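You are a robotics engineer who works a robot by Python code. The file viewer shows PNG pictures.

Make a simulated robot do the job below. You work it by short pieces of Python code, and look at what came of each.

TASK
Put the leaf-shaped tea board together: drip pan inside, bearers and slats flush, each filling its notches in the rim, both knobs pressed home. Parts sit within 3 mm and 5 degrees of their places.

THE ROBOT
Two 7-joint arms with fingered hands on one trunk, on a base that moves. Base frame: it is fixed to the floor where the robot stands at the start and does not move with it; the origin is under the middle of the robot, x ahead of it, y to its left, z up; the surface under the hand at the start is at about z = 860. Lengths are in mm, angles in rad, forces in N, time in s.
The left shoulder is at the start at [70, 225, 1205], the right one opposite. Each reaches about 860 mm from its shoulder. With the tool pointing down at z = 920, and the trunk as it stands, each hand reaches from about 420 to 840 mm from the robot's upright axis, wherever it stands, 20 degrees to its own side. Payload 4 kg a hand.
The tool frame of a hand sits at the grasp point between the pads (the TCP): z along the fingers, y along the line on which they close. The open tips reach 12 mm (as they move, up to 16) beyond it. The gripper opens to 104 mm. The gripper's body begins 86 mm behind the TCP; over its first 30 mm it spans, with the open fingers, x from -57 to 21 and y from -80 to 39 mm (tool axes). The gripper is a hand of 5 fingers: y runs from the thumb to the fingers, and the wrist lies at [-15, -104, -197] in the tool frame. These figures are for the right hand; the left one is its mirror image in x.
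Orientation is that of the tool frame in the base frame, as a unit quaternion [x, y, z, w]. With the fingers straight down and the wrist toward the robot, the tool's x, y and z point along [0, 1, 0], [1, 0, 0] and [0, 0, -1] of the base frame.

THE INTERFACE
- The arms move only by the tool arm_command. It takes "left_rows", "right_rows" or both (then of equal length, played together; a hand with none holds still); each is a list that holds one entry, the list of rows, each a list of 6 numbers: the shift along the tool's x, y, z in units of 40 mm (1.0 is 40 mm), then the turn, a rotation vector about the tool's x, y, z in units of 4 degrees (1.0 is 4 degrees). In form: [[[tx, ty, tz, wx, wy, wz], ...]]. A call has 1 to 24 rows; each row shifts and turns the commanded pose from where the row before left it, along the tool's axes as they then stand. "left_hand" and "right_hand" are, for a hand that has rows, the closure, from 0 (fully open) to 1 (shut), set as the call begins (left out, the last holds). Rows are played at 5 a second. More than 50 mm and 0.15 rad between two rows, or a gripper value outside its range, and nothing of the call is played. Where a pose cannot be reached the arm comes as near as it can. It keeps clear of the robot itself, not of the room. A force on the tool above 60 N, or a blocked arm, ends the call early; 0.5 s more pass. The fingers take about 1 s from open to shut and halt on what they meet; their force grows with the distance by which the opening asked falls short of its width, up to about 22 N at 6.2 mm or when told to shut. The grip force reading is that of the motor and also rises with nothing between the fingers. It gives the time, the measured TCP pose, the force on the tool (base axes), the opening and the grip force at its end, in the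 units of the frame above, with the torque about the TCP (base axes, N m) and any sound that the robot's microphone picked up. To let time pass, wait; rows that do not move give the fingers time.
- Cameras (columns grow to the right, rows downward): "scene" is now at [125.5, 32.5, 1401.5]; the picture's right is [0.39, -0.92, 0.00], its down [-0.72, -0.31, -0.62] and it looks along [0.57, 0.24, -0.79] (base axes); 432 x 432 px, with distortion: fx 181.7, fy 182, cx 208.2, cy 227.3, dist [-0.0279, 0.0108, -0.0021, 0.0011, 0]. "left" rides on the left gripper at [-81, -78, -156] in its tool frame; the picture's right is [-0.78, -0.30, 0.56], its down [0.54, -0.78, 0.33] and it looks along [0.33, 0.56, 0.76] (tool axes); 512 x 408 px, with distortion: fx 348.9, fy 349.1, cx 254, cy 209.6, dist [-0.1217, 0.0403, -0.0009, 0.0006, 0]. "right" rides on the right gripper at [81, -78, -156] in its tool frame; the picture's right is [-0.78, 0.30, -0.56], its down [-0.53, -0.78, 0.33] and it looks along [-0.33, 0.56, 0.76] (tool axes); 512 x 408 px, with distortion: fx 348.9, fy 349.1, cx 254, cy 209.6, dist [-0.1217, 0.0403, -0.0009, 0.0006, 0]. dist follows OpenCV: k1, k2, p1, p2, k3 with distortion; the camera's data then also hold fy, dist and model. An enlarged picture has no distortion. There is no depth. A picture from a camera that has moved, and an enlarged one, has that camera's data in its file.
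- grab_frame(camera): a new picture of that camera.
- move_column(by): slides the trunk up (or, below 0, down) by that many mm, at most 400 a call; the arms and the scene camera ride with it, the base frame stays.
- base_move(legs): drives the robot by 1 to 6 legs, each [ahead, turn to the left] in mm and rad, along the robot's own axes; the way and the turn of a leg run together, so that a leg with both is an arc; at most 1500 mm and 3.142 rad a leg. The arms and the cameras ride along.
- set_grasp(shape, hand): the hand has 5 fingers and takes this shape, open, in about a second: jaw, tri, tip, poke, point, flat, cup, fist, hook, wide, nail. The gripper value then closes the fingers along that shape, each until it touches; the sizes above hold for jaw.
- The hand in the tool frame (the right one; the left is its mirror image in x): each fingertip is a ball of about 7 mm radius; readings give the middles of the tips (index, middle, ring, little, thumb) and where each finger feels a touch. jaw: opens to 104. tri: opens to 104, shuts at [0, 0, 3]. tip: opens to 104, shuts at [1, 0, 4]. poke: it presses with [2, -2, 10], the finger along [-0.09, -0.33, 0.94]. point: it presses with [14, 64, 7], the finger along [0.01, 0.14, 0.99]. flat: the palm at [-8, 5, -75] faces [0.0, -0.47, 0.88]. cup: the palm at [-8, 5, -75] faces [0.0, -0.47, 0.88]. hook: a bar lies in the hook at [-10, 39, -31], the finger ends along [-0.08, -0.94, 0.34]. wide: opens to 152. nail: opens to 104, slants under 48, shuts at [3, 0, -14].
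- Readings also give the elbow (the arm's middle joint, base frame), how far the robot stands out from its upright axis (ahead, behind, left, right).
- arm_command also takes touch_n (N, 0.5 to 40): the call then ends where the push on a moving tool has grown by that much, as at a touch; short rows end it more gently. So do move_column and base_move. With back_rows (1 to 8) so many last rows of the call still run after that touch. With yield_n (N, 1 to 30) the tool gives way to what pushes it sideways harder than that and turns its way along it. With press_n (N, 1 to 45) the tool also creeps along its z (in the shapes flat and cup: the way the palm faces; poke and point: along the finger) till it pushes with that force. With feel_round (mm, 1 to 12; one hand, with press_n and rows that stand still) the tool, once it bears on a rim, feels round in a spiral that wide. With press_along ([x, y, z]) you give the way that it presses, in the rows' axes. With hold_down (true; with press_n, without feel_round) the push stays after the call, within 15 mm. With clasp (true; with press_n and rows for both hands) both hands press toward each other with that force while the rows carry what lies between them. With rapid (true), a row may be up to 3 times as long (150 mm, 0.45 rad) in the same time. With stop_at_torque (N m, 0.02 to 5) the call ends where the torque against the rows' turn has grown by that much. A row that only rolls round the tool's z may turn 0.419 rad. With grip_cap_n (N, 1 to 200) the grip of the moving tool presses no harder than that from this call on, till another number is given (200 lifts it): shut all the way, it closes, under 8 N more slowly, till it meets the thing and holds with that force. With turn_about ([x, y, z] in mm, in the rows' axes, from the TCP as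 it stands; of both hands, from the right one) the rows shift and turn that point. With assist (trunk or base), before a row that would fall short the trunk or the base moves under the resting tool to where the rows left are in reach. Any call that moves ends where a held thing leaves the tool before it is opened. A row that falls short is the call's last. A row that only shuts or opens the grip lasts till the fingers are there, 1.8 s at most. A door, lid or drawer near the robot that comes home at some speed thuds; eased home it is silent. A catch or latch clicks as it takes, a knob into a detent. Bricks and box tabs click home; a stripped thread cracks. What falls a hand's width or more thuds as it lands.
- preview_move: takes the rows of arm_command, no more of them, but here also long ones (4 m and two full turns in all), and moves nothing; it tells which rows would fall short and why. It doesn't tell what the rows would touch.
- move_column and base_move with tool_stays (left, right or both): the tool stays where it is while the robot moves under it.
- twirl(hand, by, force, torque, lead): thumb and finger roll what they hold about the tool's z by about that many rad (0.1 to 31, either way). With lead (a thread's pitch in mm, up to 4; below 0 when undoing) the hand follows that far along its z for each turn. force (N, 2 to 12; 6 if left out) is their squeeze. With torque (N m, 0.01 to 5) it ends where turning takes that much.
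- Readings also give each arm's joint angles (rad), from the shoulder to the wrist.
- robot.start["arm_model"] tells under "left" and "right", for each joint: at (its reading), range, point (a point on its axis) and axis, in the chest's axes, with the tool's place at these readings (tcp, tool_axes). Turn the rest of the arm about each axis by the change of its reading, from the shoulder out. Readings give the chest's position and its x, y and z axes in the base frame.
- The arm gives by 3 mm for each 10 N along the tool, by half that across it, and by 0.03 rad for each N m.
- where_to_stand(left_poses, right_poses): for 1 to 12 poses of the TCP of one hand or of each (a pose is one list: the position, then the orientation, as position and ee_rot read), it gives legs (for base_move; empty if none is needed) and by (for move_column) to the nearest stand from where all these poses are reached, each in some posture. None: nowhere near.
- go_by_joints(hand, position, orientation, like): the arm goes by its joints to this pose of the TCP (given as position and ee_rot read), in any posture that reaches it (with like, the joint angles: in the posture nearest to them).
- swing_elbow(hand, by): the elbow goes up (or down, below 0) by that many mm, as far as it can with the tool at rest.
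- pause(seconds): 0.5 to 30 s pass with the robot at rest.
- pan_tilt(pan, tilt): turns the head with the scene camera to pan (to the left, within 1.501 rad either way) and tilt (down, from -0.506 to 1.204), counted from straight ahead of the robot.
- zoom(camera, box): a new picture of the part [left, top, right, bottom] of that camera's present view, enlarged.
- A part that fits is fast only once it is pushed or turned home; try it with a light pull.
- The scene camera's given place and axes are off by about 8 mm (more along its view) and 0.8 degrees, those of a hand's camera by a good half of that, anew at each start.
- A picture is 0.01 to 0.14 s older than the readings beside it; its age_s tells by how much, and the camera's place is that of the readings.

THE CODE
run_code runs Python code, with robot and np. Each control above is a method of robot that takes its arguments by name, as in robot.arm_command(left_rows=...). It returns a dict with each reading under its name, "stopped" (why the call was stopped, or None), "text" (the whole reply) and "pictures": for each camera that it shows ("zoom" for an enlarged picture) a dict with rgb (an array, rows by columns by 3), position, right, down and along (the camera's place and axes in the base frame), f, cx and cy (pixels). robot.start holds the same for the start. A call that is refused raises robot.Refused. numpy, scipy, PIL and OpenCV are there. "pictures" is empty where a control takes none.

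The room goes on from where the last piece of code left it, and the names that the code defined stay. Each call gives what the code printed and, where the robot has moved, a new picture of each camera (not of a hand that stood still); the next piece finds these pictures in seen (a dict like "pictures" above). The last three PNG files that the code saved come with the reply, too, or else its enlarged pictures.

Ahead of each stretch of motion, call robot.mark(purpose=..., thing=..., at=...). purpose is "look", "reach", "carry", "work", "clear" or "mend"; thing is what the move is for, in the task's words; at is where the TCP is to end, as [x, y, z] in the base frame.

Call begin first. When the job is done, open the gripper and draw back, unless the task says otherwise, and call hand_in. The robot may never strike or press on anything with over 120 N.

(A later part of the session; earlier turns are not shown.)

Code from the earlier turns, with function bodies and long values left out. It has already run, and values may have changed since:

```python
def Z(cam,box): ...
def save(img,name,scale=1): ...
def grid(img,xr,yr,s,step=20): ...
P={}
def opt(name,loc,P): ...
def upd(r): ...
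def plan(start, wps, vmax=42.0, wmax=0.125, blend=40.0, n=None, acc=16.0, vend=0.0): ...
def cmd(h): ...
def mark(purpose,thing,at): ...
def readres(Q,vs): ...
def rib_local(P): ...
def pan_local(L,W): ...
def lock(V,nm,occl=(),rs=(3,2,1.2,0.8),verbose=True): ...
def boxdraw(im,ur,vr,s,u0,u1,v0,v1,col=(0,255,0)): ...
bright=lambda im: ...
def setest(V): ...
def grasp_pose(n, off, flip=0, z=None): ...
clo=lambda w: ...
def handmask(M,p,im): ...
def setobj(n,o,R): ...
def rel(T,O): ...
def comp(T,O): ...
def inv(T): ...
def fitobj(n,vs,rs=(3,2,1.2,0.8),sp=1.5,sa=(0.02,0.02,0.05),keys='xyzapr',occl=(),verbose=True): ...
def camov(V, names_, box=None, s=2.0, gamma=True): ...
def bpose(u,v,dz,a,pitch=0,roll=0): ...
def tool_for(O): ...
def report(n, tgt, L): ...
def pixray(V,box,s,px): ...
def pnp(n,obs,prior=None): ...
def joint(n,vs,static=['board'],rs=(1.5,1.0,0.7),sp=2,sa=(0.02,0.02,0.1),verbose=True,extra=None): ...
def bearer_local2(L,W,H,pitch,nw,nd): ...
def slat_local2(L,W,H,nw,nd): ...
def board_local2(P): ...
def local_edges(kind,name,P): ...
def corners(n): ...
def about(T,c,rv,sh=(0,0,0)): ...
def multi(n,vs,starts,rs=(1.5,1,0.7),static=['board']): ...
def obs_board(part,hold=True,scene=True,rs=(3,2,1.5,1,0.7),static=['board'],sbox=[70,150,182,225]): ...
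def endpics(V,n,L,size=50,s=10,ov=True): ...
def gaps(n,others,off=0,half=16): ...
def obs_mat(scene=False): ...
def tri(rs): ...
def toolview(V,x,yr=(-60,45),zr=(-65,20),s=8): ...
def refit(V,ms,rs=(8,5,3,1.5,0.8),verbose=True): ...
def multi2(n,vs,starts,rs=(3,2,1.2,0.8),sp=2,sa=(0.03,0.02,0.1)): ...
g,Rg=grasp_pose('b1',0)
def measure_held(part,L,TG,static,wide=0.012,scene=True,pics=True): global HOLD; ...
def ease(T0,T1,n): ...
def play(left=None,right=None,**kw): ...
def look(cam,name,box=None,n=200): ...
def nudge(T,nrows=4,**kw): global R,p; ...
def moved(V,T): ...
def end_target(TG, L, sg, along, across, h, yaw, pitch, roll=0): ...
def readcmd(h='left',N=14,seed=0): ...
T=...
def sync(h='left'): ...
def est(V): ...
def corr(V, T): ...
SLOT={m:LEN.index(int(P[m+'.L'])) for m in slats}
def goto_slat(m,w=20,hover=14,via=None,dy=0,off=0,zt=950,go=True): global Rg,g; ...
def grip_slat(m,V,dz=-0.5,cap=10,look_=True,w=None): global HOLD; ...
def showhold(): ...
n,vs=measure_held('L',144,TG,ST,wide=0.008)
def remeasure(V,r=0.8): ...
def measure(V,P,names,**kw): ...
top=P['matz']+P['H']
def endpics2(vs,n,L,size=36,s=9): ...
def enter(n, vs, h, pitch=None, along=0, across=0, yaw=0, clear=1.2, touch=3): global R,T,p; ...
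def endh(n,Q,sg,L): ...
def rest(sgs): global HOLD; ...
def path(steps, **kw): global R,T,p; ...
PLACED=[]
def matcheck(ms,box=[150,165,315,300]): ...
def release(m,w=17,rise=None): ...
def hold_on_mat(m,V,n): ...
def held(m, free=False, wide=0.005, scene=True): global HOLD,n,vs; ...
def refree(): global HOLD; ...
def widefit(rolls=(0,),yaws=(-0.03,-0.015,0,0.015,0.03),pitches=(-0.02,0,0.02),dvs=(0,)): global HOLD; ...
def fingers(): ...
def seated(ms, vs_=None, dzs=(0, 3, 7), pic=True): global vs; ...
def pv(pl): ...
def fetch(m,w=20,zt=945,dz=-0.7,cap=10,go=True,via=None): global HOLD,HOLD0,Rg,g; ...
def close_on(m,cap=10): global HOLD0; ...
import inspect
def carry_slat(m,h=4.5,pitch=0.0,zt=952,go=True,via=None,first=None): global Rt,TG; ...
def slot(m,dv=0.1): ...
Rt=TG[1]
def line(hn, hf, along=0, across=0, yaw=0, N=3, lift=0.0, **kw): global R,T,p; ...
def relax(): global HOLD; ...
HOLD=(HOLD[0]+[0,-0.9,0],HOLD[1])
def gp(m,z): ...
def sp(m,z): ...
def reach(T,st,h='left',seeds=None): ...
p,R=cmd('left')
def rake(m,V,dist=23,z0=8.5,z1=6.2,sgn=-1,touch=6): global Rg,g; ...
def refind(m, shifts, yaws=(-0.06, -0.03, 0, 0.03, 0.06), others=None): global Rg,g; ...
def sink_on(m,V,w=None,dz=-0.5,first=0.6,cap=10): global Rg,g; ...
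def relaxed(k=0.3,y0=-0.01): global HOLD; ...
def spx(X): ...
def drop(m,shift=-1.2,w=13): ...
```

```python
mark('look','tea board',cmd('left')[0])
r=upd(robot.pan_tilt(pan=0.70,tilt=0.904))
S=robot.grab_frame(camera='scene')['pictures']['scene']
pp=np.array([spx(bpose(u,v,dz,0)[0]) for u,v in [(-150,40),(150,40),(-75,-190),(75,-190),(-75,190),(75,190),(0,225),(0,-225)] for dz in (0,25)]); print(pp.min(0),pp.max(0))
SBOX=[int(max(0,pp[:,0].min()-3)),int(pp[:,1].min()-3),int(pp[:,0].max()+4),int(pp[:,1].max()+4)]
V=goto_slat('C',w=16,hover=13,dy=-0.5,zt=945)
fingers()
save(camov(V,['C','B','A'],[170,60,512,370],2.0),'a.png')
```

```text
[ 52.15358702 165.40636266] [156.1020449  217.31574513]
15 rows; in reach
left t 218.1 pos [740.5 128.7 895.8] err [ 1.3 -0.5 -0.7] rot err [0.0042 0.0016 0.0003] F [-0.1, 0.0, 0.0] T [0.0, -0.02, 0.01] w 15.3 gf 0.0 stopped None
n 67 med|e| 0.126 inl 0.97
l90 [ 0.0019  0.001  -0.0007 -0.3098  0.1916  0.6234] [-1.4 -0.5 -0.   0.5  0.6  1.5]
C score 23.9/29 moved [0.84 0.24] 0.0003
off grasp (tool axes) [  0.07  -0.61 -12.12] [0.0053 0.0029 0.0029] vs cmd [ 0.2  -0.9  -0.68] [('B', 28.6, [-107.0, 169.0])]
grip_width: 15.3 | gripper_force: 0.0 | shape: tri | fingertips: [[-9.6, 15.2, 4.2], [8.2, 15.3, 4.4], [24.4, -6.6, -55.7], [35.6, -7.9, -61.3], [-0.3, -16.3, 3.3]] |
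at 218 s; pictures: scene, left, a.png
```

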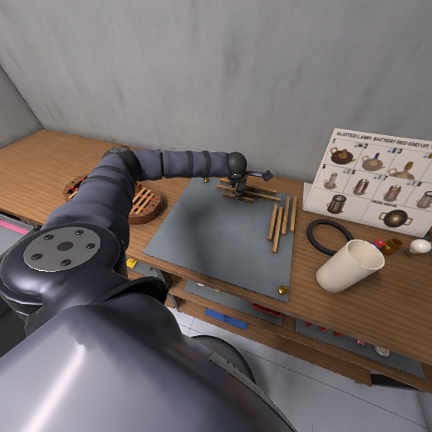

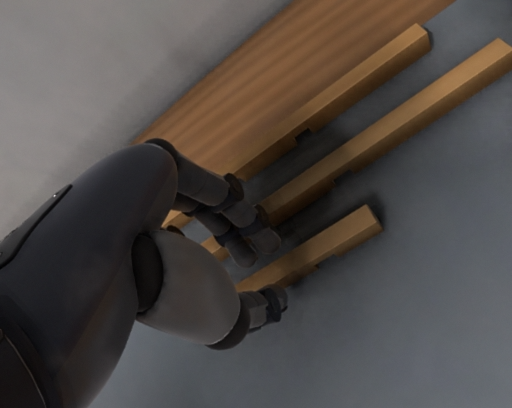

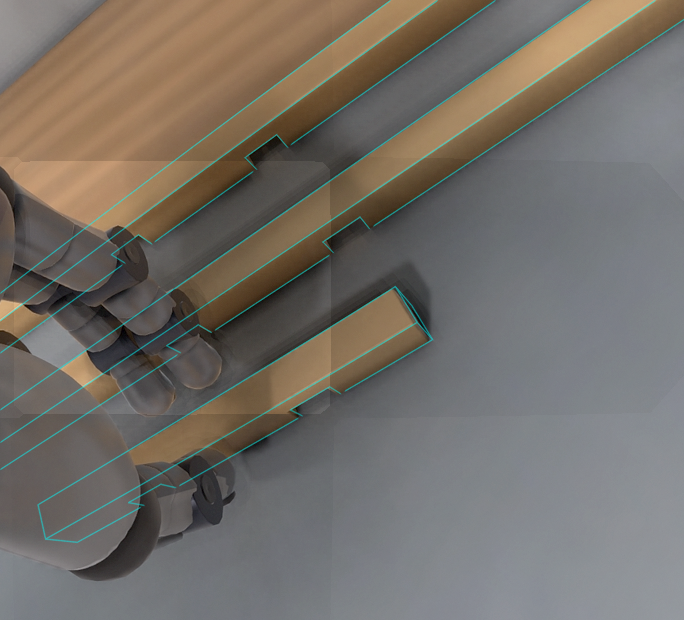

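```python
def down_on(m,V,dz=-0.5,dy=0.0,cap=10):
    global g,Rg
    g,Rg=grasp_pose(m,0); t=g+dy*Rg[:,1]; t[2]=top+dz
    T=corr(V,(t,Rg)); mark('reach','slat',t)
    r=play(plan(cmd('left'),[T],vmax=5,acc=4),touch_n=5)
    if r['stopped']: sync(); return None,None
    return close_on(m,cap)
V,n=down_on('C',V,dz=1.2,dy=-0.6)
```

```text
left t 219.4 pos [740.4 129.8 884.6] err [ 0.7  0.6 -1. ] rot err [ 0.0024  0.0028 -0.0025] F [-0.2, -0.2, -0.8] T [-0.01, 0.02, 0.03] w 15.3 gf 0.1 stopped None
left t 220.7 pos [740.6 129.5 884.3] err [ 0.9  0.3 -1.3] rot err [ 0.0024  0.0028 -0.0025] F [-0.4, 0.2, -0.4] T [0.02, 0.02, 0.01] w 8.4 gf 9.6 stopped None
grip_width: 8.4 | gripper_force: 9.6 | shape: tri | fingertips: [[-8.4, 9.9, 4.1], [8.2, 11.1, 3.1], [24.7, -8.0, -61.0], [36.0, -7.5, -66.7], [0.2, -11.5, 3.4]] | touch: [[-7.3, 4.6, 3.4], [9.3, 5.7, 3.5], -, -, [-0.1, -6.1, 2.9]]
[('A', 25, 0.05), ('B', 24, 0.06)] tool-cmd [ 0.33 -0.43 -0.92]
score 21.7/26 hold [-0.33  0.38  0.96] yaw,pitch,roll [-0.0369  0.0024 -0.0142]
at 221 s; pictures: scene, left, a.png
```

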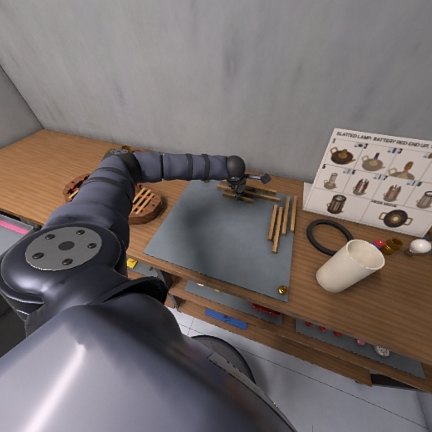

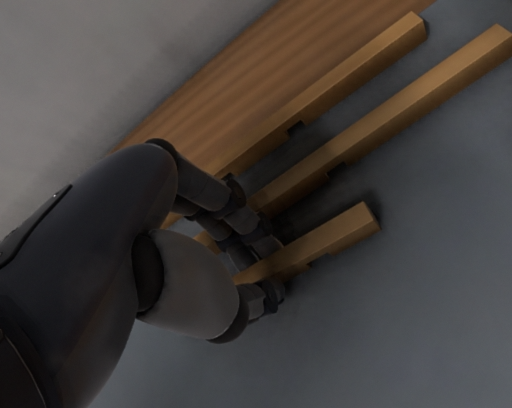

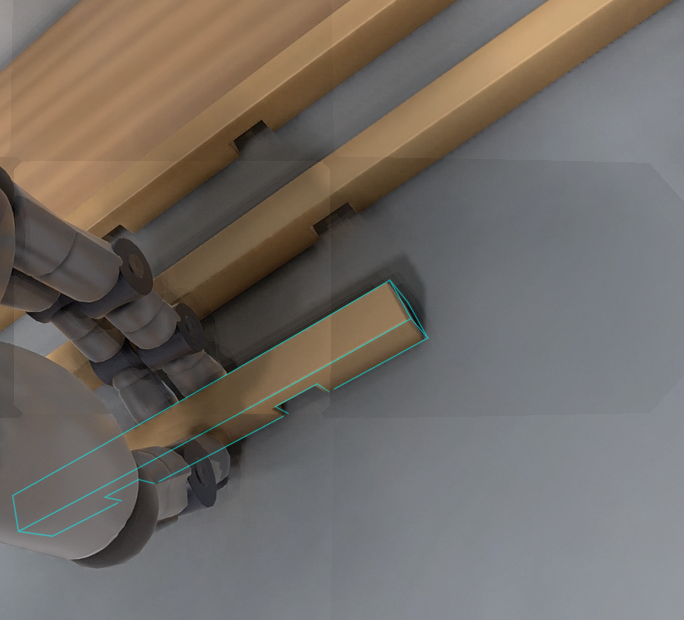

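```python
HOLD=(HOLD[0]+[0,-0.5,-0.5],HOLD[1])
r=carry_slat('C',h=5,pitch=0.01,zt=946)
if r is not None: e=held('C')
```

```text
22 rows; in reach
left t 225.6 pos [517.2 783.4 927.2] err [-0.2 -0.4  1.1] rot err [ 0.004  -0.0015 -0.0028] F [0.4, -0.2, 0.0] T [0.01, -0.04, 0.04] w 7.9 gf 9.7 stopped None
left_fingertips: [[-8.4, 9.9, 4.1], [9.6, 10.5, 3.4], [24.9, -3.9, -66.1], [37.1, -5.8, -71.4], [1.1, -12.0, 2.6]]
left_touch: [[-7.8, 6.0, 3.3], [9.2, 6.2, 3.7], -, -, [1.3, -6.6, 2.9]] [1.117, 1.663, -1.553, 0.876, 1.199, -1.063, 1.405]
C@92 score 65/88 [('l92', 27, 0.04), ('s92', 61, 0.07)] sd yaw 0.0042 pitch 0.0029
 -x end (along, across, bottom height) [-1.03  0.14  5.47]  +x end [-1.03 -1.09  6.06]  yaw,pitch,roll [-0.0093 -0.0045 -0.0205]
 hold vs grasp [ 1.1  -0.31 -0.66] [-0.0062 -0.013  -0.0257] tool-cmd [ 0.52 -0.41  0.79] [ 0.0054 -0.0013 -0.0031]
at 226 s; pictures: scene, left, a.png
```

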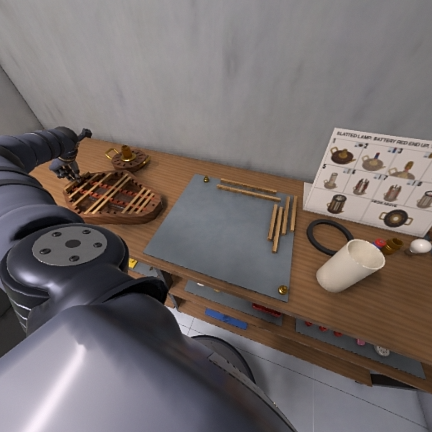

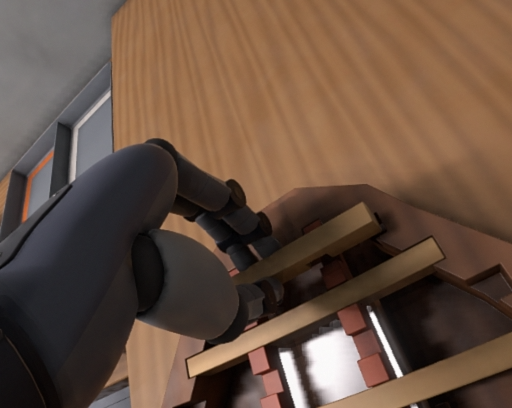

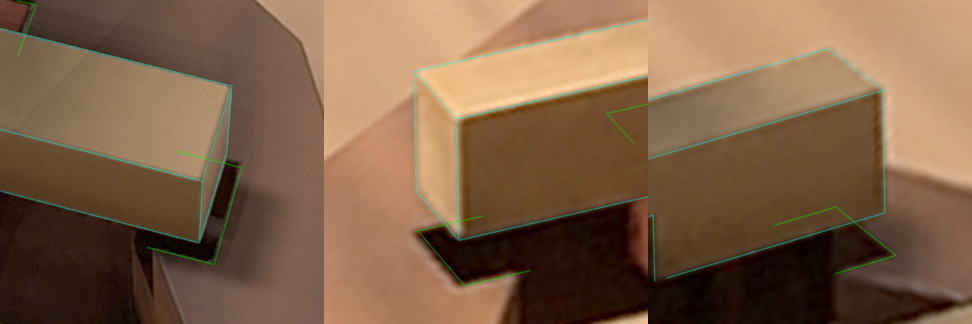

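```python
r=line(3.0,1.2,along=-0.2,N=2)
e=held('C'); moved(vs[0],T)
```

```text
left t 226.3 pos [519.4 784.9 923.2] err [0.9 0.9 0.8] rot err [ 0.0037 -0.0038 -0.004 ] F [-0.6, -0.5, 0.9] T [0.0, -0.02, -0.01] w 7.9 gf 10.0 stopped None
C@93 score 64/87 [('l93', 26, 0.05), ('s93', 57, 0.09)] sd yaw 0.0041 pitch 0.0030
 -x end (along, across, bottom height) [-0.26  0.72  2.7 ]  +x end [-0.27  0.89  1.14]  yaw,pitch,roll [ 0.0013  0.0118 -0.0035]
 hold vs grasp [ 1.11 -0.3  -0.63] [-0.0053 -0.0118 -0.0291] tool-cmd [0.39 0.44 0.64] [ 0.0054 -0.0041 -0.0028]
moved [ 1.03  1.01 -3.82] [0.0204 0.0151 0.0097] asked [ 1.11  0.16 -3.68] [0.0205 0.0181 0.0092]
at 226 s; pictures: scene, left, a.png
```

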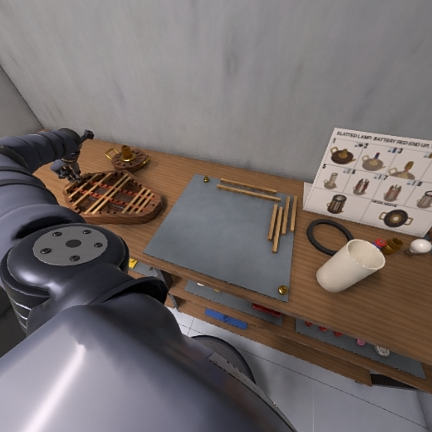

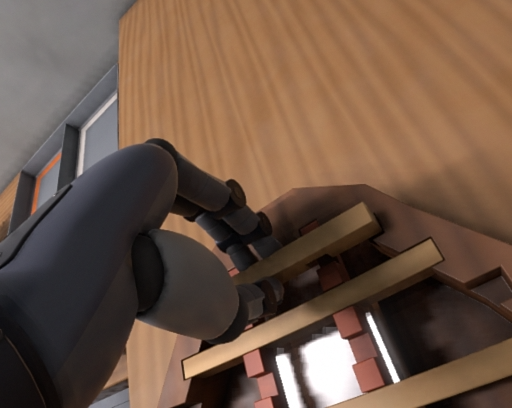

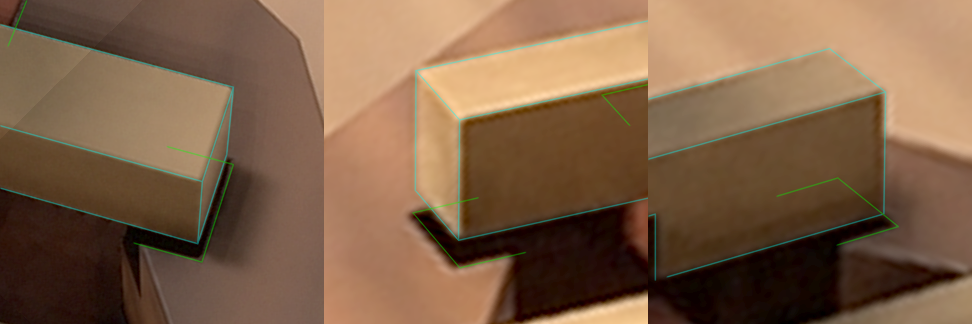

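```python
r=path([(0.05,-0.75,-0.5,0,0),(0.05,-0.75,-1.5,0,0),(0.1,-0.75,-2.4,0,0)],touch_n=2.5)
e=held('C'); moved(vs[0],T)
```

```text
left t 227.2 pos [519.9 782.7 921. ] err [ 1.2 -0.6  1. ] rot err [ 0.0037 -0.0038 -0.004 ] F [0.2, 0.5, 0.0] T [-0.03, -0.03, 0.02] w 7.9 gf 9.4 stopped None
C@94 score 62/89 [('l94', 30, 0.07), ('s94', 59, 0.11)] sd yaw 0.0040 pitch 0.0030
 -x end (along, across, bottom height) [ 0.45  0.28 -0.59]  +x end [ 0.45  0.17 -0.61]  yaw,pitch,roll [-0.0008  0.0002  0.0027]
 hold vs grasp [ 1.21 -0.19 -0.34] [-0.0073 -0.0244 -0.0229] tool-cmd [0.94 0.42 0.81] [ 0.0053 -0.0033 -0.0026]
moved [ 0.64 -0.8  -2.24] [-0.      0.0009  0.0001] asked [ 0.1  -0.75 -2.4 ] [ 0. -0. -0.]
at 227 s; pictures: scene, a.png
```

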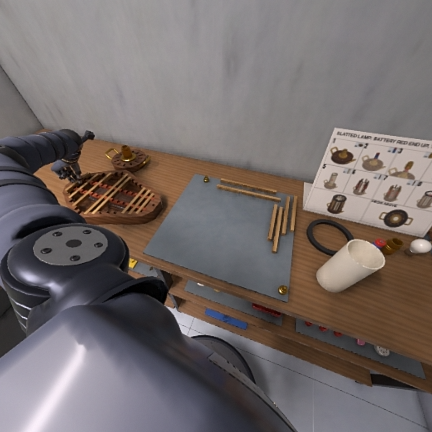

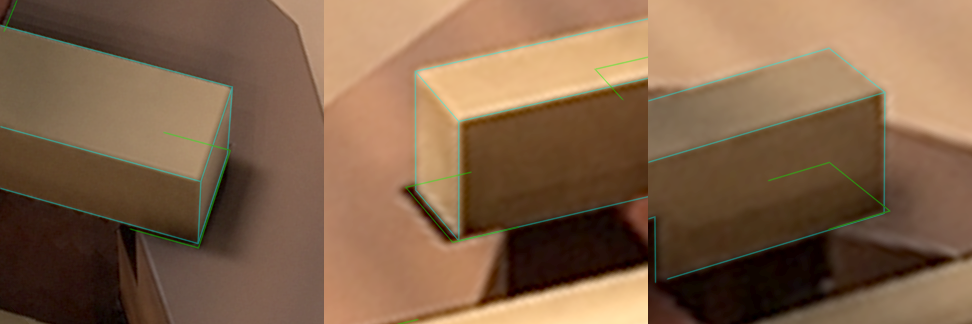

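```python
r=path([(-0.8,-0.15,0,0,0),(-0.8,-0.15,-1.0,0,-0.004),(-0.8,-0.15,-2.0,0,-0.008)],touch_n=3)
fingers()
e=held('C'); moved(vs[0],T)
```

```text
left t 228.2 pos [518.8 785.3 917.7] err [ 1.   2.2 -0.3] rot err [ 0.0033  0.0042 -0.004 ] F [-0.3, 0.0, -0.5] T [-0.02, 0.01, 0.0] w 7.9 gf 9.7 stopped None
grip_width: 7.9 | gripper_force: 9.7 | shape: tri | fingertips: [[-8.4, 9.9, 4.1], [9.6, 10.5, 3.4], [24.9, -3.9, -66.1], [37.1, -5.8, -71.4], [1.1, -12.0, 2.6]] | touch: [[-7.4, 6.0, 4.1], [9.0, 5.2, 4.2], -, -, [1.0, -5.5, 3.6]]
C@95 score 61/87 [('l95', 28, 0.03), ('s95', 59, 0.12)] sd yaw 0.0039 pitch 0.0030
 -x end (along, across, bottom height) [-0.12  0.03 -2.79]  +x end [-0.12  0.16 -3.77]  yaw,pitch,roll [0.001  0.0075 0.002 ]
 hold vs grasp [ 1.06 -0.2  -0.53] [-0.0051 -0.0165 -0.0242] tool-cmd [ 1.19  0.48 -0.06] [ 0.0055  0.0042 -0.0033]
moved [-0.61 -0.11 -2.87] [ 0.0006 -0.0006 -0.0007] asked [-0.87 -0.15 -1.99] [-0.    -0.008  0.   ]
at 228 s; pictures: scene, a.png
```

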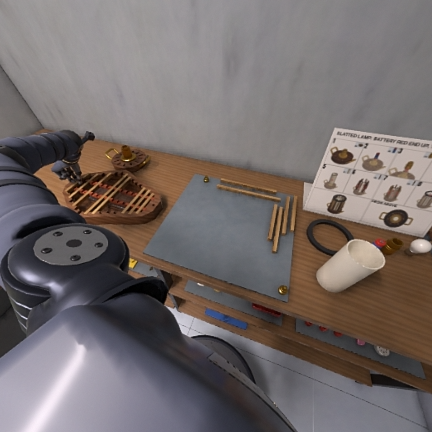

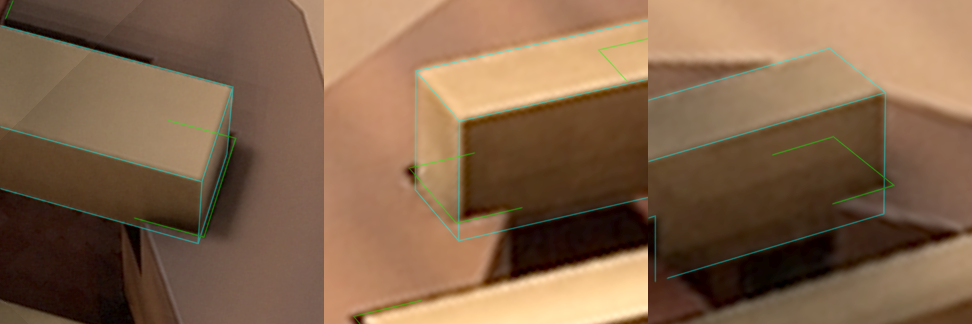

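```python
o=drop('C',shift=0.0)
```

```text
left t 229.9 pos [519.  783.6 935. ] err [1.2 0.5 1. ] rot err [ 0.0033  0.0042 -0.004 ] F [0.6, 0.2, 0.8] T [0.01, 0.0, 0.01] w 13.0 gf 0.1 stopped None
grip_width: 13.0 | gripper_force: 0.1 | shape: tri | fingertips: [[-8.9, 13.6, 3.3], [9.4, 14.3, 4.1], [24.5, -7.5, -57.0], [37.0, -8.2, -63.4], [0.0, -14.9, 2.5]] | 
C score 39/55 top at near end [-0.1  0.3 -0.1] far end [-0.1  0.3  0.2]
at 230 s; pictures: scene, left, a.png
```

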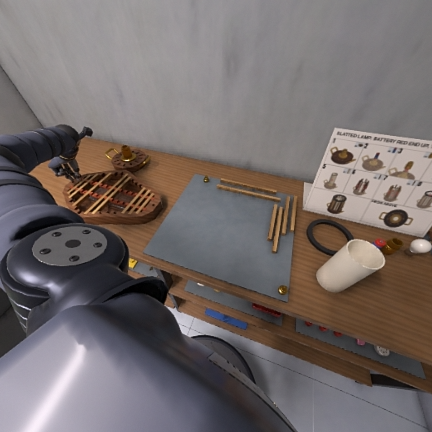

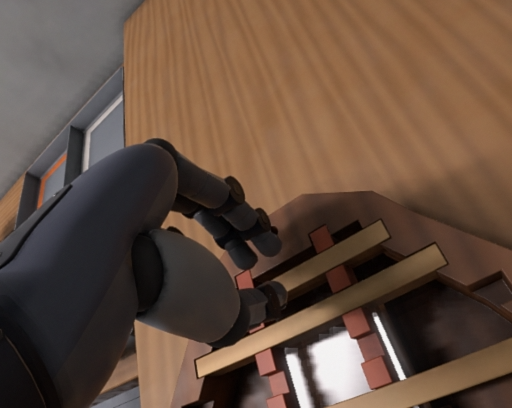

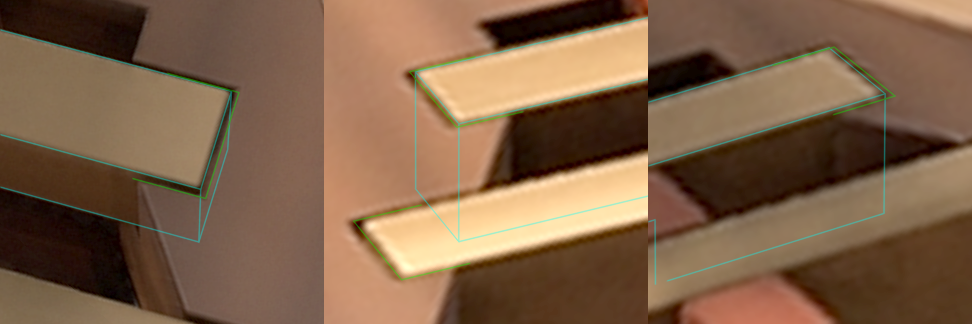

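```python
V,n=fetch('B',w=17,zt=948)
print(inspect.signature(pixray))
a=Z('scene',[180,140,320,240]); save(grid(bright(a['rgb'])) if False else bright(a['rgb']),'b.png',2); ZA=a
print(a['rgb'].shape,a['f'],a['cx'],a['cy'])
```

```text
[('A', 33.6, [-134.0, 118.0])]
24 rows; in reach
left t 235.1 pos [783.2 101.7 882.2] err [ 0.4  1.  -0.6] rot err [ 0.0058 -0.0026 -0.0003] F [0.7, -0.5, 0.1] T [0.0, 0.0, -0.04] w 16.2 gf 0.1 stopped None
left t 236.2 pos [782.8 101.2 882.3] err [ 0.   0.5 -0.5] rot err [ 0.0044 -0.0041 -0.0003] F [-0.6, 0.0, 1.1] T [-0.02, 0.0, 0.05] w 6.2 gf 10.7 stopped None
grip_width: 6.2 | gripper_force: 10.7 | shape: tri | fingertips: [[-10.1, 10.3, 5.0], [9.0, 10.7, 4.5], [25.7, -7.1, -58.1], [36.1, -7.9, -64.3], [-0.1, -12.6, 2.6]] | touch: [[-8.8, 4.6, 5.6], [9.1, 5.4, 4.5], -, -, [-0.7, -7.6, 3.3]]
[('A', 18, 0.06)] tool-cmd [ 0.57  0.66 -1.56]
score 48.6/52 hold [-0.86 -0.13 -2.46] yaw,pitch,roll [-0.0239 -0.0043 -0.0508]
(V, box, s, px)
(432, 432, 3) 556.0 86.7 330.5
at 236 s; pictures: scene, left, a.png, b.png
```

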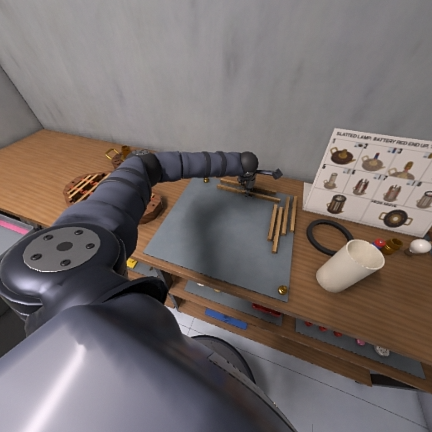

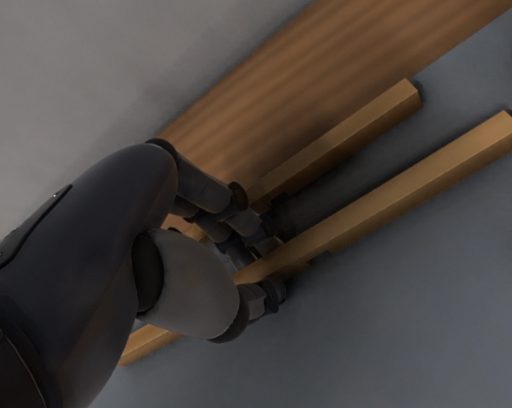

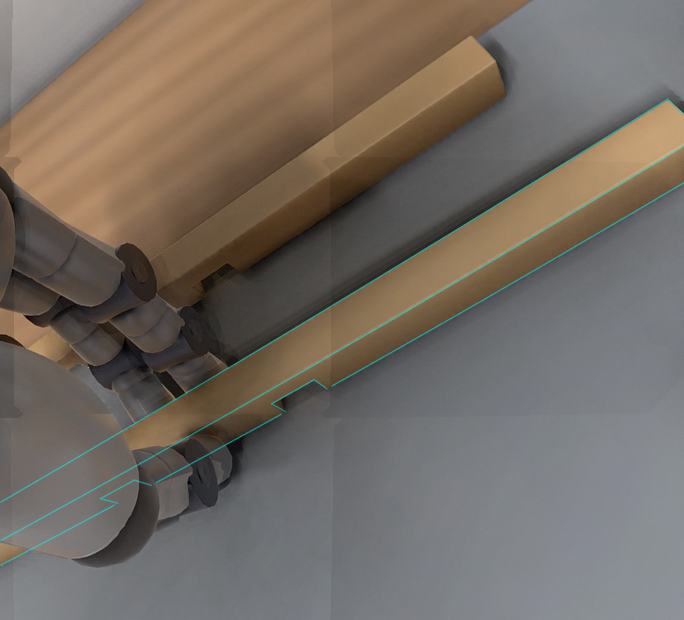

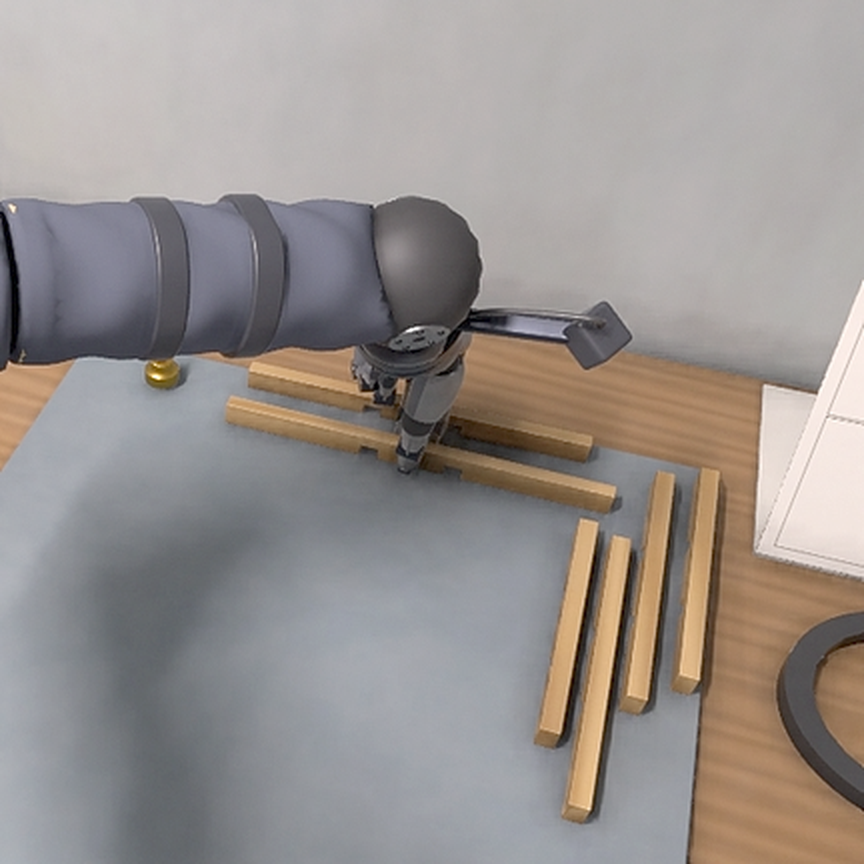

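```python
def zray(a,px,z):
    d=np.array(a['along'])+np.array(a['right'])*(px[0]-a['cx'])/a['f']+np.array(a['down'])*(px[1]-a['cy'])/a['f']; o=np.array(a['position']); return o+d*(z-o[2])/d[2]
print([np.round(zray(ZA,q,866)) for q in [(350,183),(275,168),(380,191)]], np.round(zray(ZA,(295,219),883)), opt('A',(126,0,0),P))
HOLD=(HOLD[0]+[0,-0.3,-0.3],HOLD[1])
r=carry_slat('B',h=7.5,pitch=0.0,zt=946)
if r is not None: e=held('B')
```

```text
[array([982., -88., 866.]), array([975.,  26., 866.]), array([ 979., -133.,  866.])] [841. -24. 883.] [836.10937859 -13.31991167 883.67214529]
20 rows; in reach
left t 240.7 pos [523.1 654.6 926.1] err [-0.8  0.2  0.7] rot err [ 0.0011  0.003  -0.0019] F [0.2, 0.3, -0.4] T [-0.02, -0.01, 0.01] w 6.7 gf 9.7 stopped None
left_fingertips: [[-8.5, 9.4, 4.3], [8.8, 9.2, 3.7], [24.6, -3.5, -65.5], [37.1, -5.0, -70.2], [0.3, -13.1, 2.4]]
left_touch: [[-9.0, 3.9, 4.0], [9.7, 4.9, 2.7], -, -, [0.5, -7.7, 2.7]] [1.141, 1.794, -1.531, 1.492, 0.977, -1.326, 1.85]
B@98 score 107/142 [('l98', 56, 0.07), ('s98', 105, 0.07)] sd yaw 0.0012 pitch 0.0013
 -x end (along, across, bottom height) [-1.14  2.53  6.92]  +x end [-1.17 -1.02  6.19]  yaw,pitch,roll [-0.0129  0.0026  0.0185]
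 hold vs grasp [-0.17 -0.64 -0.08] [-0.0114  0.0005  0.0165] tool-cmd [-0.84  0.62 -0.51] [ 0.0019  0.0022 -0.0015]
at 241 s; pictures: scene, left, a.png
```

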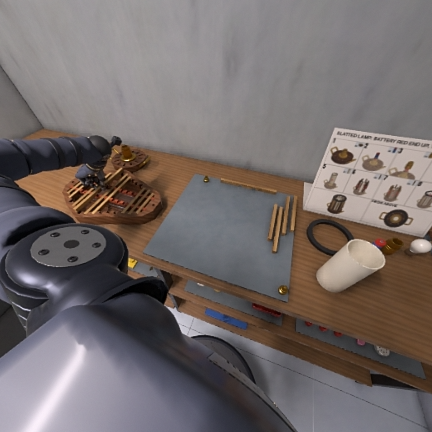

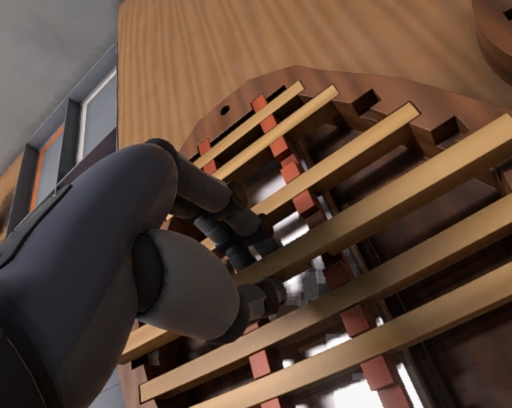

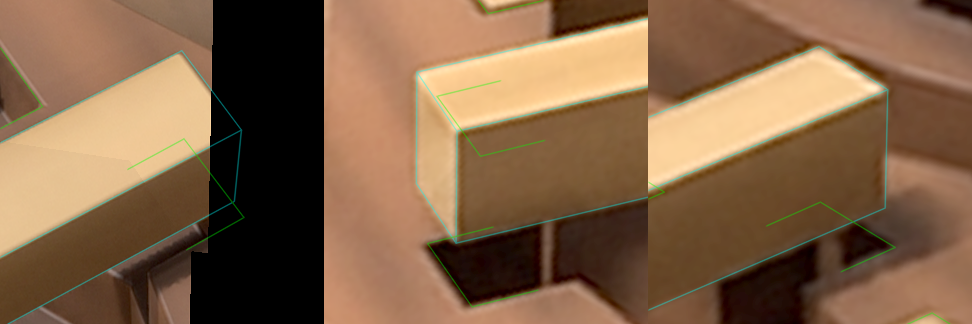

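```python
r=line(4.0,1.3,along=-0.4,N=2)
e=held('B'); moved(vs[0],T)
```

```text
left t 241.3 pos [525.3 654.8 921.4] err [ 0.6  0.9 -0.1] rot err [-0.0001 -0.0005  0.0032] F [-0.3, -0.1, -1.0] T [0.01, 0.01, 0.02] w 6.7 gf 10.3 stopped None
B@99 score 110/145 [('l99', 55, 0.09), ('s99', 105, 0.08)] sd yaw 0.0013 pitch 0.0013
 -x end (along, across, bottom height) [-0.05 -1.29  4.14]  +x end [-0.06  0.19  2.06]  yaw,pitch,roll [0.0054 0.0075 0.006 ]
 hold vs grasp [ 0.04 -0.79 -0.29] [-0.011   0.0009  0.0217] tool-cmd [-0.3   0.18 -0.26] [ 0.0028 -0.0004  0.0034]
moved [ 1.35 -1.   -3.67] [-0.0177  0.0045  0.0179] asked [ 0.84 -0.53 -3.91] [-0.0184  0.0073  0.013 ]
at 241 s; pictures: scene, left, a.png
```

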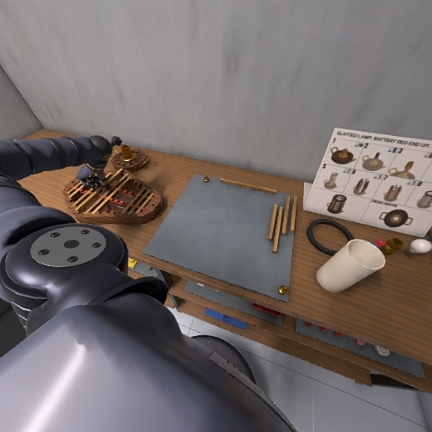

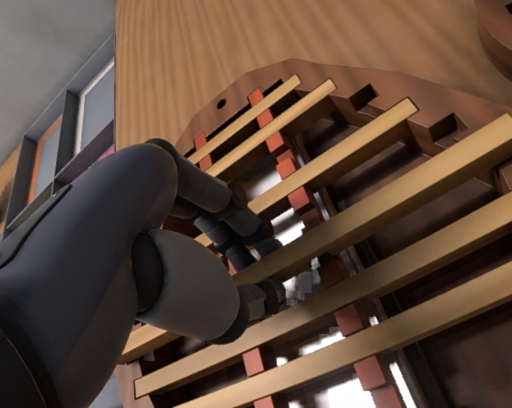

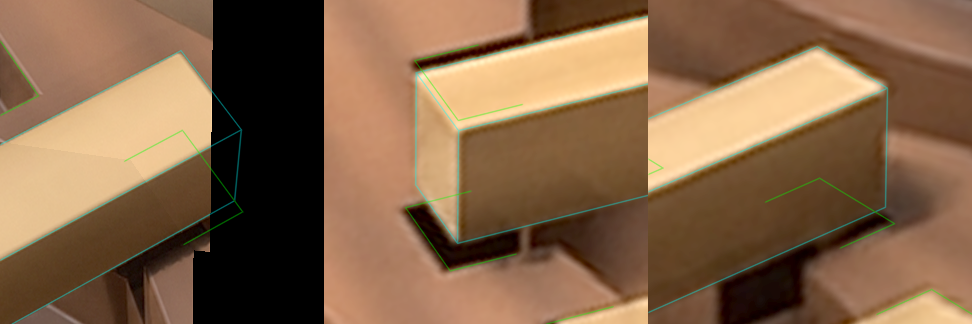

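```python
r=path([(-0.45,-0.05,-1.2,0,0.002),(-0.45,-0.05,-2.8,0,0.005),(-0.4,0.55,-3.1,-0.005,0.005)],touch_n=2.5)
e=held('B'); moved(vs[0],T)
```

```text
left t 242.4 pos [524.1 655.3 918.2] err [-0.2  0.9 -0.2] rot err [0.0017 0.0027 0.0003] F [0.1, -0.3, -0.1] T [0.01, -0.01, 0.0] w 6.7 gf 9.5 stopped None
B@100 score 106/143 [('l100', 56, 0.06), ('s100', 105, 0.08)] sd yaw 0.0012 pitch 0.0013
 -x end (along, across, bottom height) [ 0.1  -0.76  2.7 ]  +x end [ 0.07 -0.07 -1.53]  yaw,pitch,roll [0.0025 0.0153 0.0048]
 hold vs grasp [ 0.   -0.94 -0.63] [-0.0066  0.002   0.0217] tool-cmd [ 0.28 -0.03 -0.01] [0.0015 0.0011 0.0012]
moved [ 0.2   0.31 -2.85] [-0.0012  0.0067 -0.0072] asked [-0.37  0.55 -3.1 ] [ 0.     0.005 -0.005]
at 242 s; pictures: scene, a.png
```

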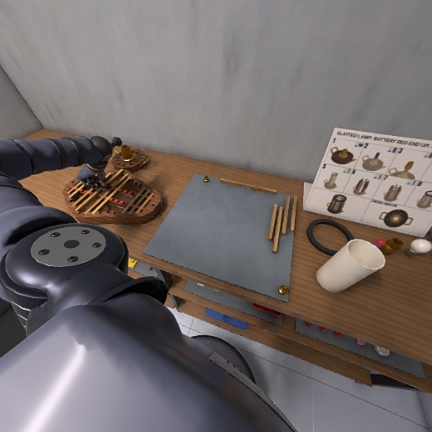

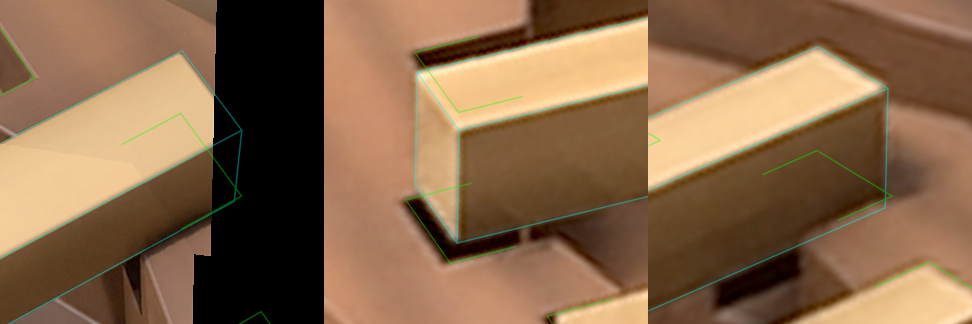

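```python
r=path([(-0.15,0.45,-0.7,0,-0.003),(-0.15,0.45,-1.8,0,-0.009),(-0.15,0.45,-3.0,0,-0.013)],touch_n=2.5)
e=held('B'); moved(vs[0],T)
```

```text
left t 243.5 pos [524.6 655.2 915.5] err [0.5 0.3 0.1] rot err [0.0034 0.0058 0.0022] F [-0.3, 0.7, -0.8] T [0.01, 0.01, 0.03] w 5.3 gf 10.5 stopped None
B@101 score 108/141 [('l101', 54, 0.08), ('s101', 104, 0.07)] sd yaw 0.0012 pitch 0.0013
 -x end (along, across, bottom height) [-0.22  0.95  0.72]  +x end [-0.29  0.25 -5.51]  yaw,pitch,roll [-0.0025  0.0226  0.0575]
 hold vs grasp [ 0.02 -1.29  0.01] [-0.0138  0.0184  0.0715] tool-cmd [0.29 0.06 0.64] [0.0042 0.0052 0.0036]
moved [-0.19  0.54 -2.36] [ 0.003  -0.0091  0.0023] asked [-0.21  0.45 -3.01] [ 0.    -0.013  0.   ]
at 244 s; pictures: scene, a.png
```

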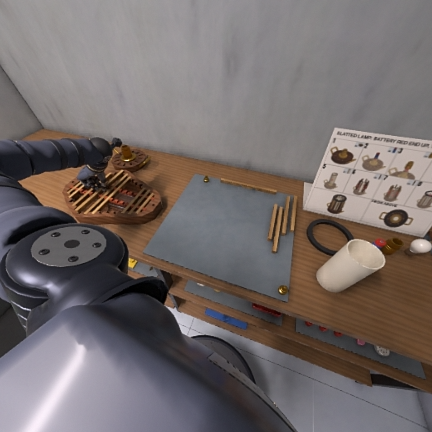

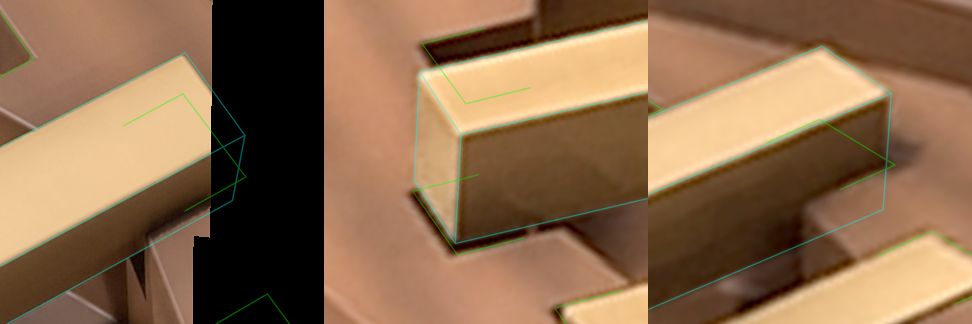

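```python
def path(steps,**kw):
    # steps: (along, across, up, yaw, pitch[, roll]) from the present command, about the part's middle
    global p,R,T
    c0=cmd('left'); c=opt(n,(0,0,-8),P); rv=lambda s:Rt@np.array([s[5] if len(s)>5 else 0,s[4],s[3]])
    pl=[about(c0,c,rv(s),Rt@np.array(s[:3],float)) for s in steps]
    p,R=est(vs[0]); s=steps[-1]; T=about((p,R),c,rv(s),Rt@np.array(s[:3],float))
    r=play(pl,**kw)
    if r['stopped']: sync()
    return r
r=path([(0,-0.2,0.3,0.001,0,-0.025),(0,-0.35,0.2,0.002,-0.002,-0.045),(0,-0.35,-0.8,0.002,-0.008,-0.045)],touch_n=3)
fingers()
e=held('B'); moved(vs[0],T)
```

```text
left t 244.6 pos [524.3 654.5 914.3] err [ 0.2 -0.2 -0.2] rot err [0.0044 0.0043 0.    ] F [-1.0, 0.5, -0.2] T [0.02, -0.01, 0.01] w 6.3 gf 10.0 stopped None
grip_width: 6.3 | gripper_force: 10.0 | shape: tri | fingertips: [[-8.5, 9.4, 4.3], [9.1, 9.5, 2.7], [24.6, -3.5, -65.5], [37.1, -5.0, -70.2], [-0.4, -12.9, 3.2]] | touch: [[-7.5, 3.2, 4.1], [9.4, 4.9, 3.1], -, -, [-0.5, -6.8, 3.1]]
B@102 score 111/143 [('l102', 54, 0.07), ('s102', 105, 0.07)] sd yaw 0.0011 pitch 0.0012
 -x end (along, across, bottom height) [-0.39 -0.42 -1.63]  +x end [-0.4  -0.3  -4.03]  yaw,pitch,roll [ 0.0004  0.0087 -0.0074]
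 hold vs grasp [-0.02 -1.   -0.35] [-0.011   0.0149  0.0509] tool-cmd [-0.   -0.19  0.66] [0.005  0.0029 0.0022]
moved [-0.35 -0.36 -0.83] [-0.0443 -0.0104  0.0007] asked [-0.05 -0.1  -0.86] [-0.045 -0.008  0.002]
at 245 s; pictures: scene, a.png
```

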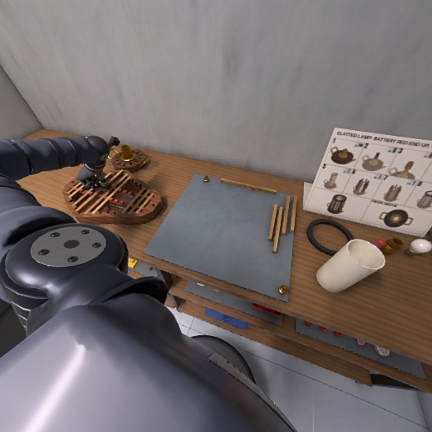

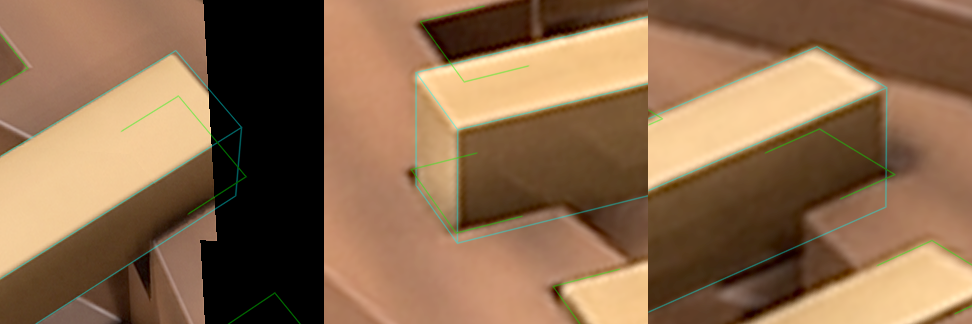

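```python
r=path([(0.15,0.25,-1.5,0,-0.005),(0.15,0.3,-3.2,0,-0.008),(0.15,0.3,-4.8,0,-0.008)],touch_n=2.5)
fingers()
o=drop('B',shift=1.0)
```

```text
left t 245.5 pos [524.2 654.3 909.8] err [ 0.  -0.7  0.1] rot err [0.0004 0.0021 0.0001] F [0.5, 0.2, -1.3] T [-0.04, 0.01, -0.03] w 6.4 gf 9.4 stopped None
grip_width: 6.4 | gripper_force: 9.4 | shape: tri | fingertips: [[-7.8, 9.2, 3.8], [9.1, 9.5, 2.7], [24.6, -3.5, -65.5], [37.1, -5.0, -70.2], [-0.4, -12.9, 3.2]] | touch: [[-7.9, 3.8, 4.0], [8.8, 5.1, 3.0], -, -, [0.2, -7.6, 3.2]]
left t 247.4 pos [525.4 656.2 925.3] err [ 1.3  0.2 -0.4] rot err [0.0005 0.0001 0.0001] F [0.2, -0.3, -0.1] T [0.0, 0.0, -0.02] w 13.5 gf 0.0 stopped None
grip_width: 13.5 | gripper_force: 0.0 | shape: tri | fingertips: [[-9.4, 14.0, 4.1], [8.7, 12.8, 4.8], [25.6, -7.5, -58.7], [35.7, -8.7, -64.5], [0.6, -15.3, 2.9]] | 
B score 60/81 top at near end [-0.2  0.3 -0.3] far end [-0.2  0.2 -0.1]
at 247 s; pictures: scene, left, a.png
```

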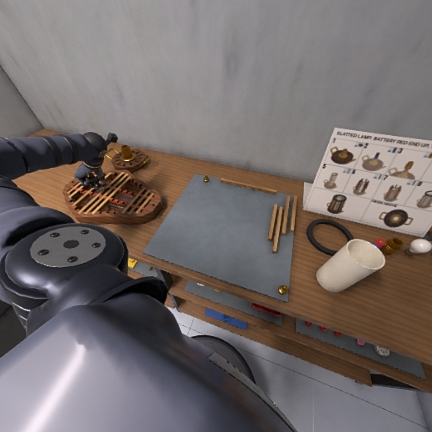

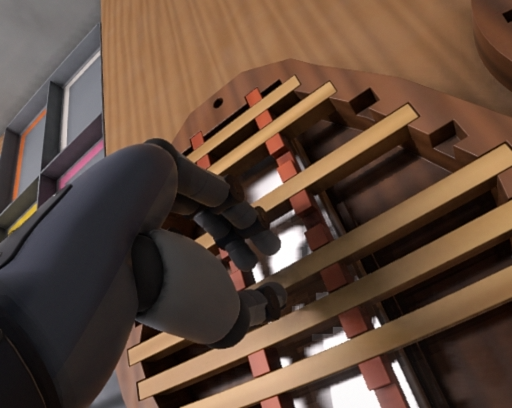

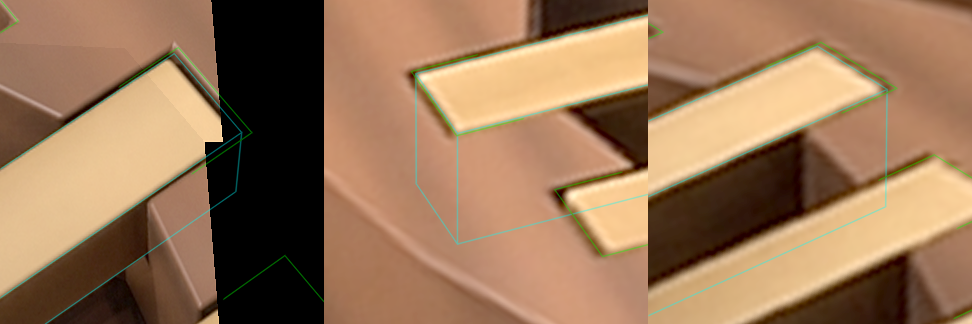

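```python
V,n=fetch('A',w=20,zt=946,dz=0.6)
```

```text
[]
22 rows; in reach
left t 252.2 pos [828.  112.6 882.7] err [ 0.3  0.1 -1.4] rot err [0.0057 0.0002 0.0012] F [0.2, -0.2, -0.1] T [0.01, -0.01, -0.02] w 19.5 gf 0.1 stopped None
left t 253.5 pos [828.  112.8 882.9] err [ 0.3  0.3 -1.2] rot err [0.0057 0.0002 0.0012] F [0.0, 0.2, 0.1] T [0.01, 0.01, 0.01] w 7.4 gf 9.5 stopped None
grip_width: 7.4 | gripper_force: 9.5 | shape: tri | fingertips: [[-10.5, 8.5, 3.5], [7.5, 10.1, 4.2], [25.7, -7.2, -58.6], [35.5, -7.9, -64.8], [0.6, -12.6, 3.4]] | touch: [[-8.8, 4.4, 4.3], [9.5, 4.6, 4.3], -, -, [-0.4, -6.7, 3.7]]
[] tool-cmd [ 0.48 -0.35 -1.39]
score 44.7/48 hold [-0.22 -0.74 -0.99] yaw,pitch,roll [-0.0604 -0.0057 -0.0186]
at 254 s; pictures: scene, left, a.png
```

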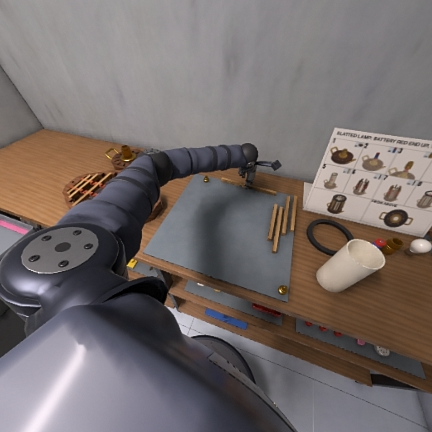

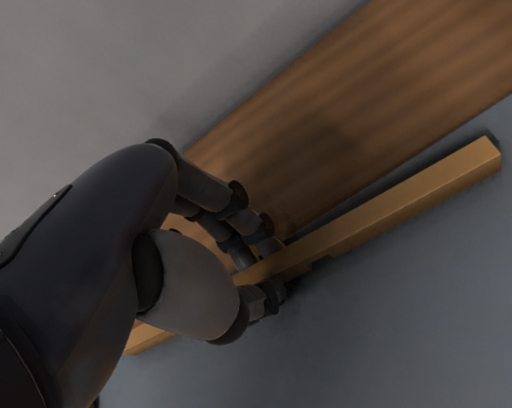

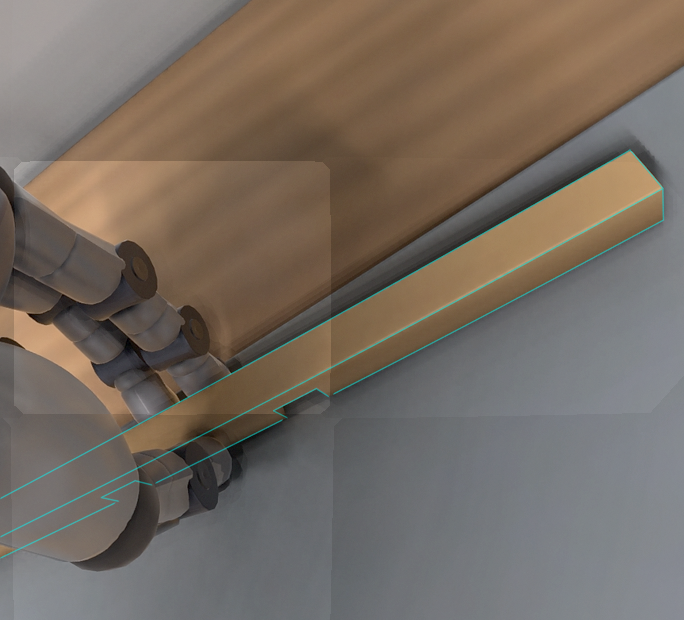

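```python
r=carry_slat('A',h=7,pitch=0.0,zt=950)
if r is not None: e=held('A')
```

```text
21 rows; in reach
left t 258.2 pos [523.4 679.8 927.5] err [ 0.3 -0.8  0.9] rot err [ 0.0015 -0.0035 -0.0044] F [0.3, 0.6, -1.3] T [0.04, 0.04, 0.0] w 6.9 gf 10.3 stopped None
left_fingertips: [[-8.6, 9.0, 4.1], [7.5, 10.1, 4.2], [25.8, -4.2, -66.0], [36.2, -5.9, -70.0], [0.2, -12.6, 2.7]]
left_touch: [[-8.0, 4.7, 4.4], [9.5, 4.9, 2.9], -, -, [-0.2, -6.9, 2.8]] [1.161, 1.777, -1.538, 1.372, 1.033, -1.293, 1.775]
A@105 score 95/138 [('l105', 55, 0.06), ('s105', 102, 0.12)] sd yaw 0.0014 pitch 0.0014
 -x end (along, across, bottom height) [-0.34 -2.18 11.72]  +x end [-0.54  1.74  2.41]  yaw,pitch,roll [ 0.0156  0.0369 -0.0244]
 hold vs grasp [-0.8   0.08 -0.2 ] [ 0.0183  0.0396 -0.0269] tool-cmd [-0.16 -0.1   0.06] [ 0.0027 -0.0024 -0.0028]
at 258 s; pictures: scene, left, a.png
```

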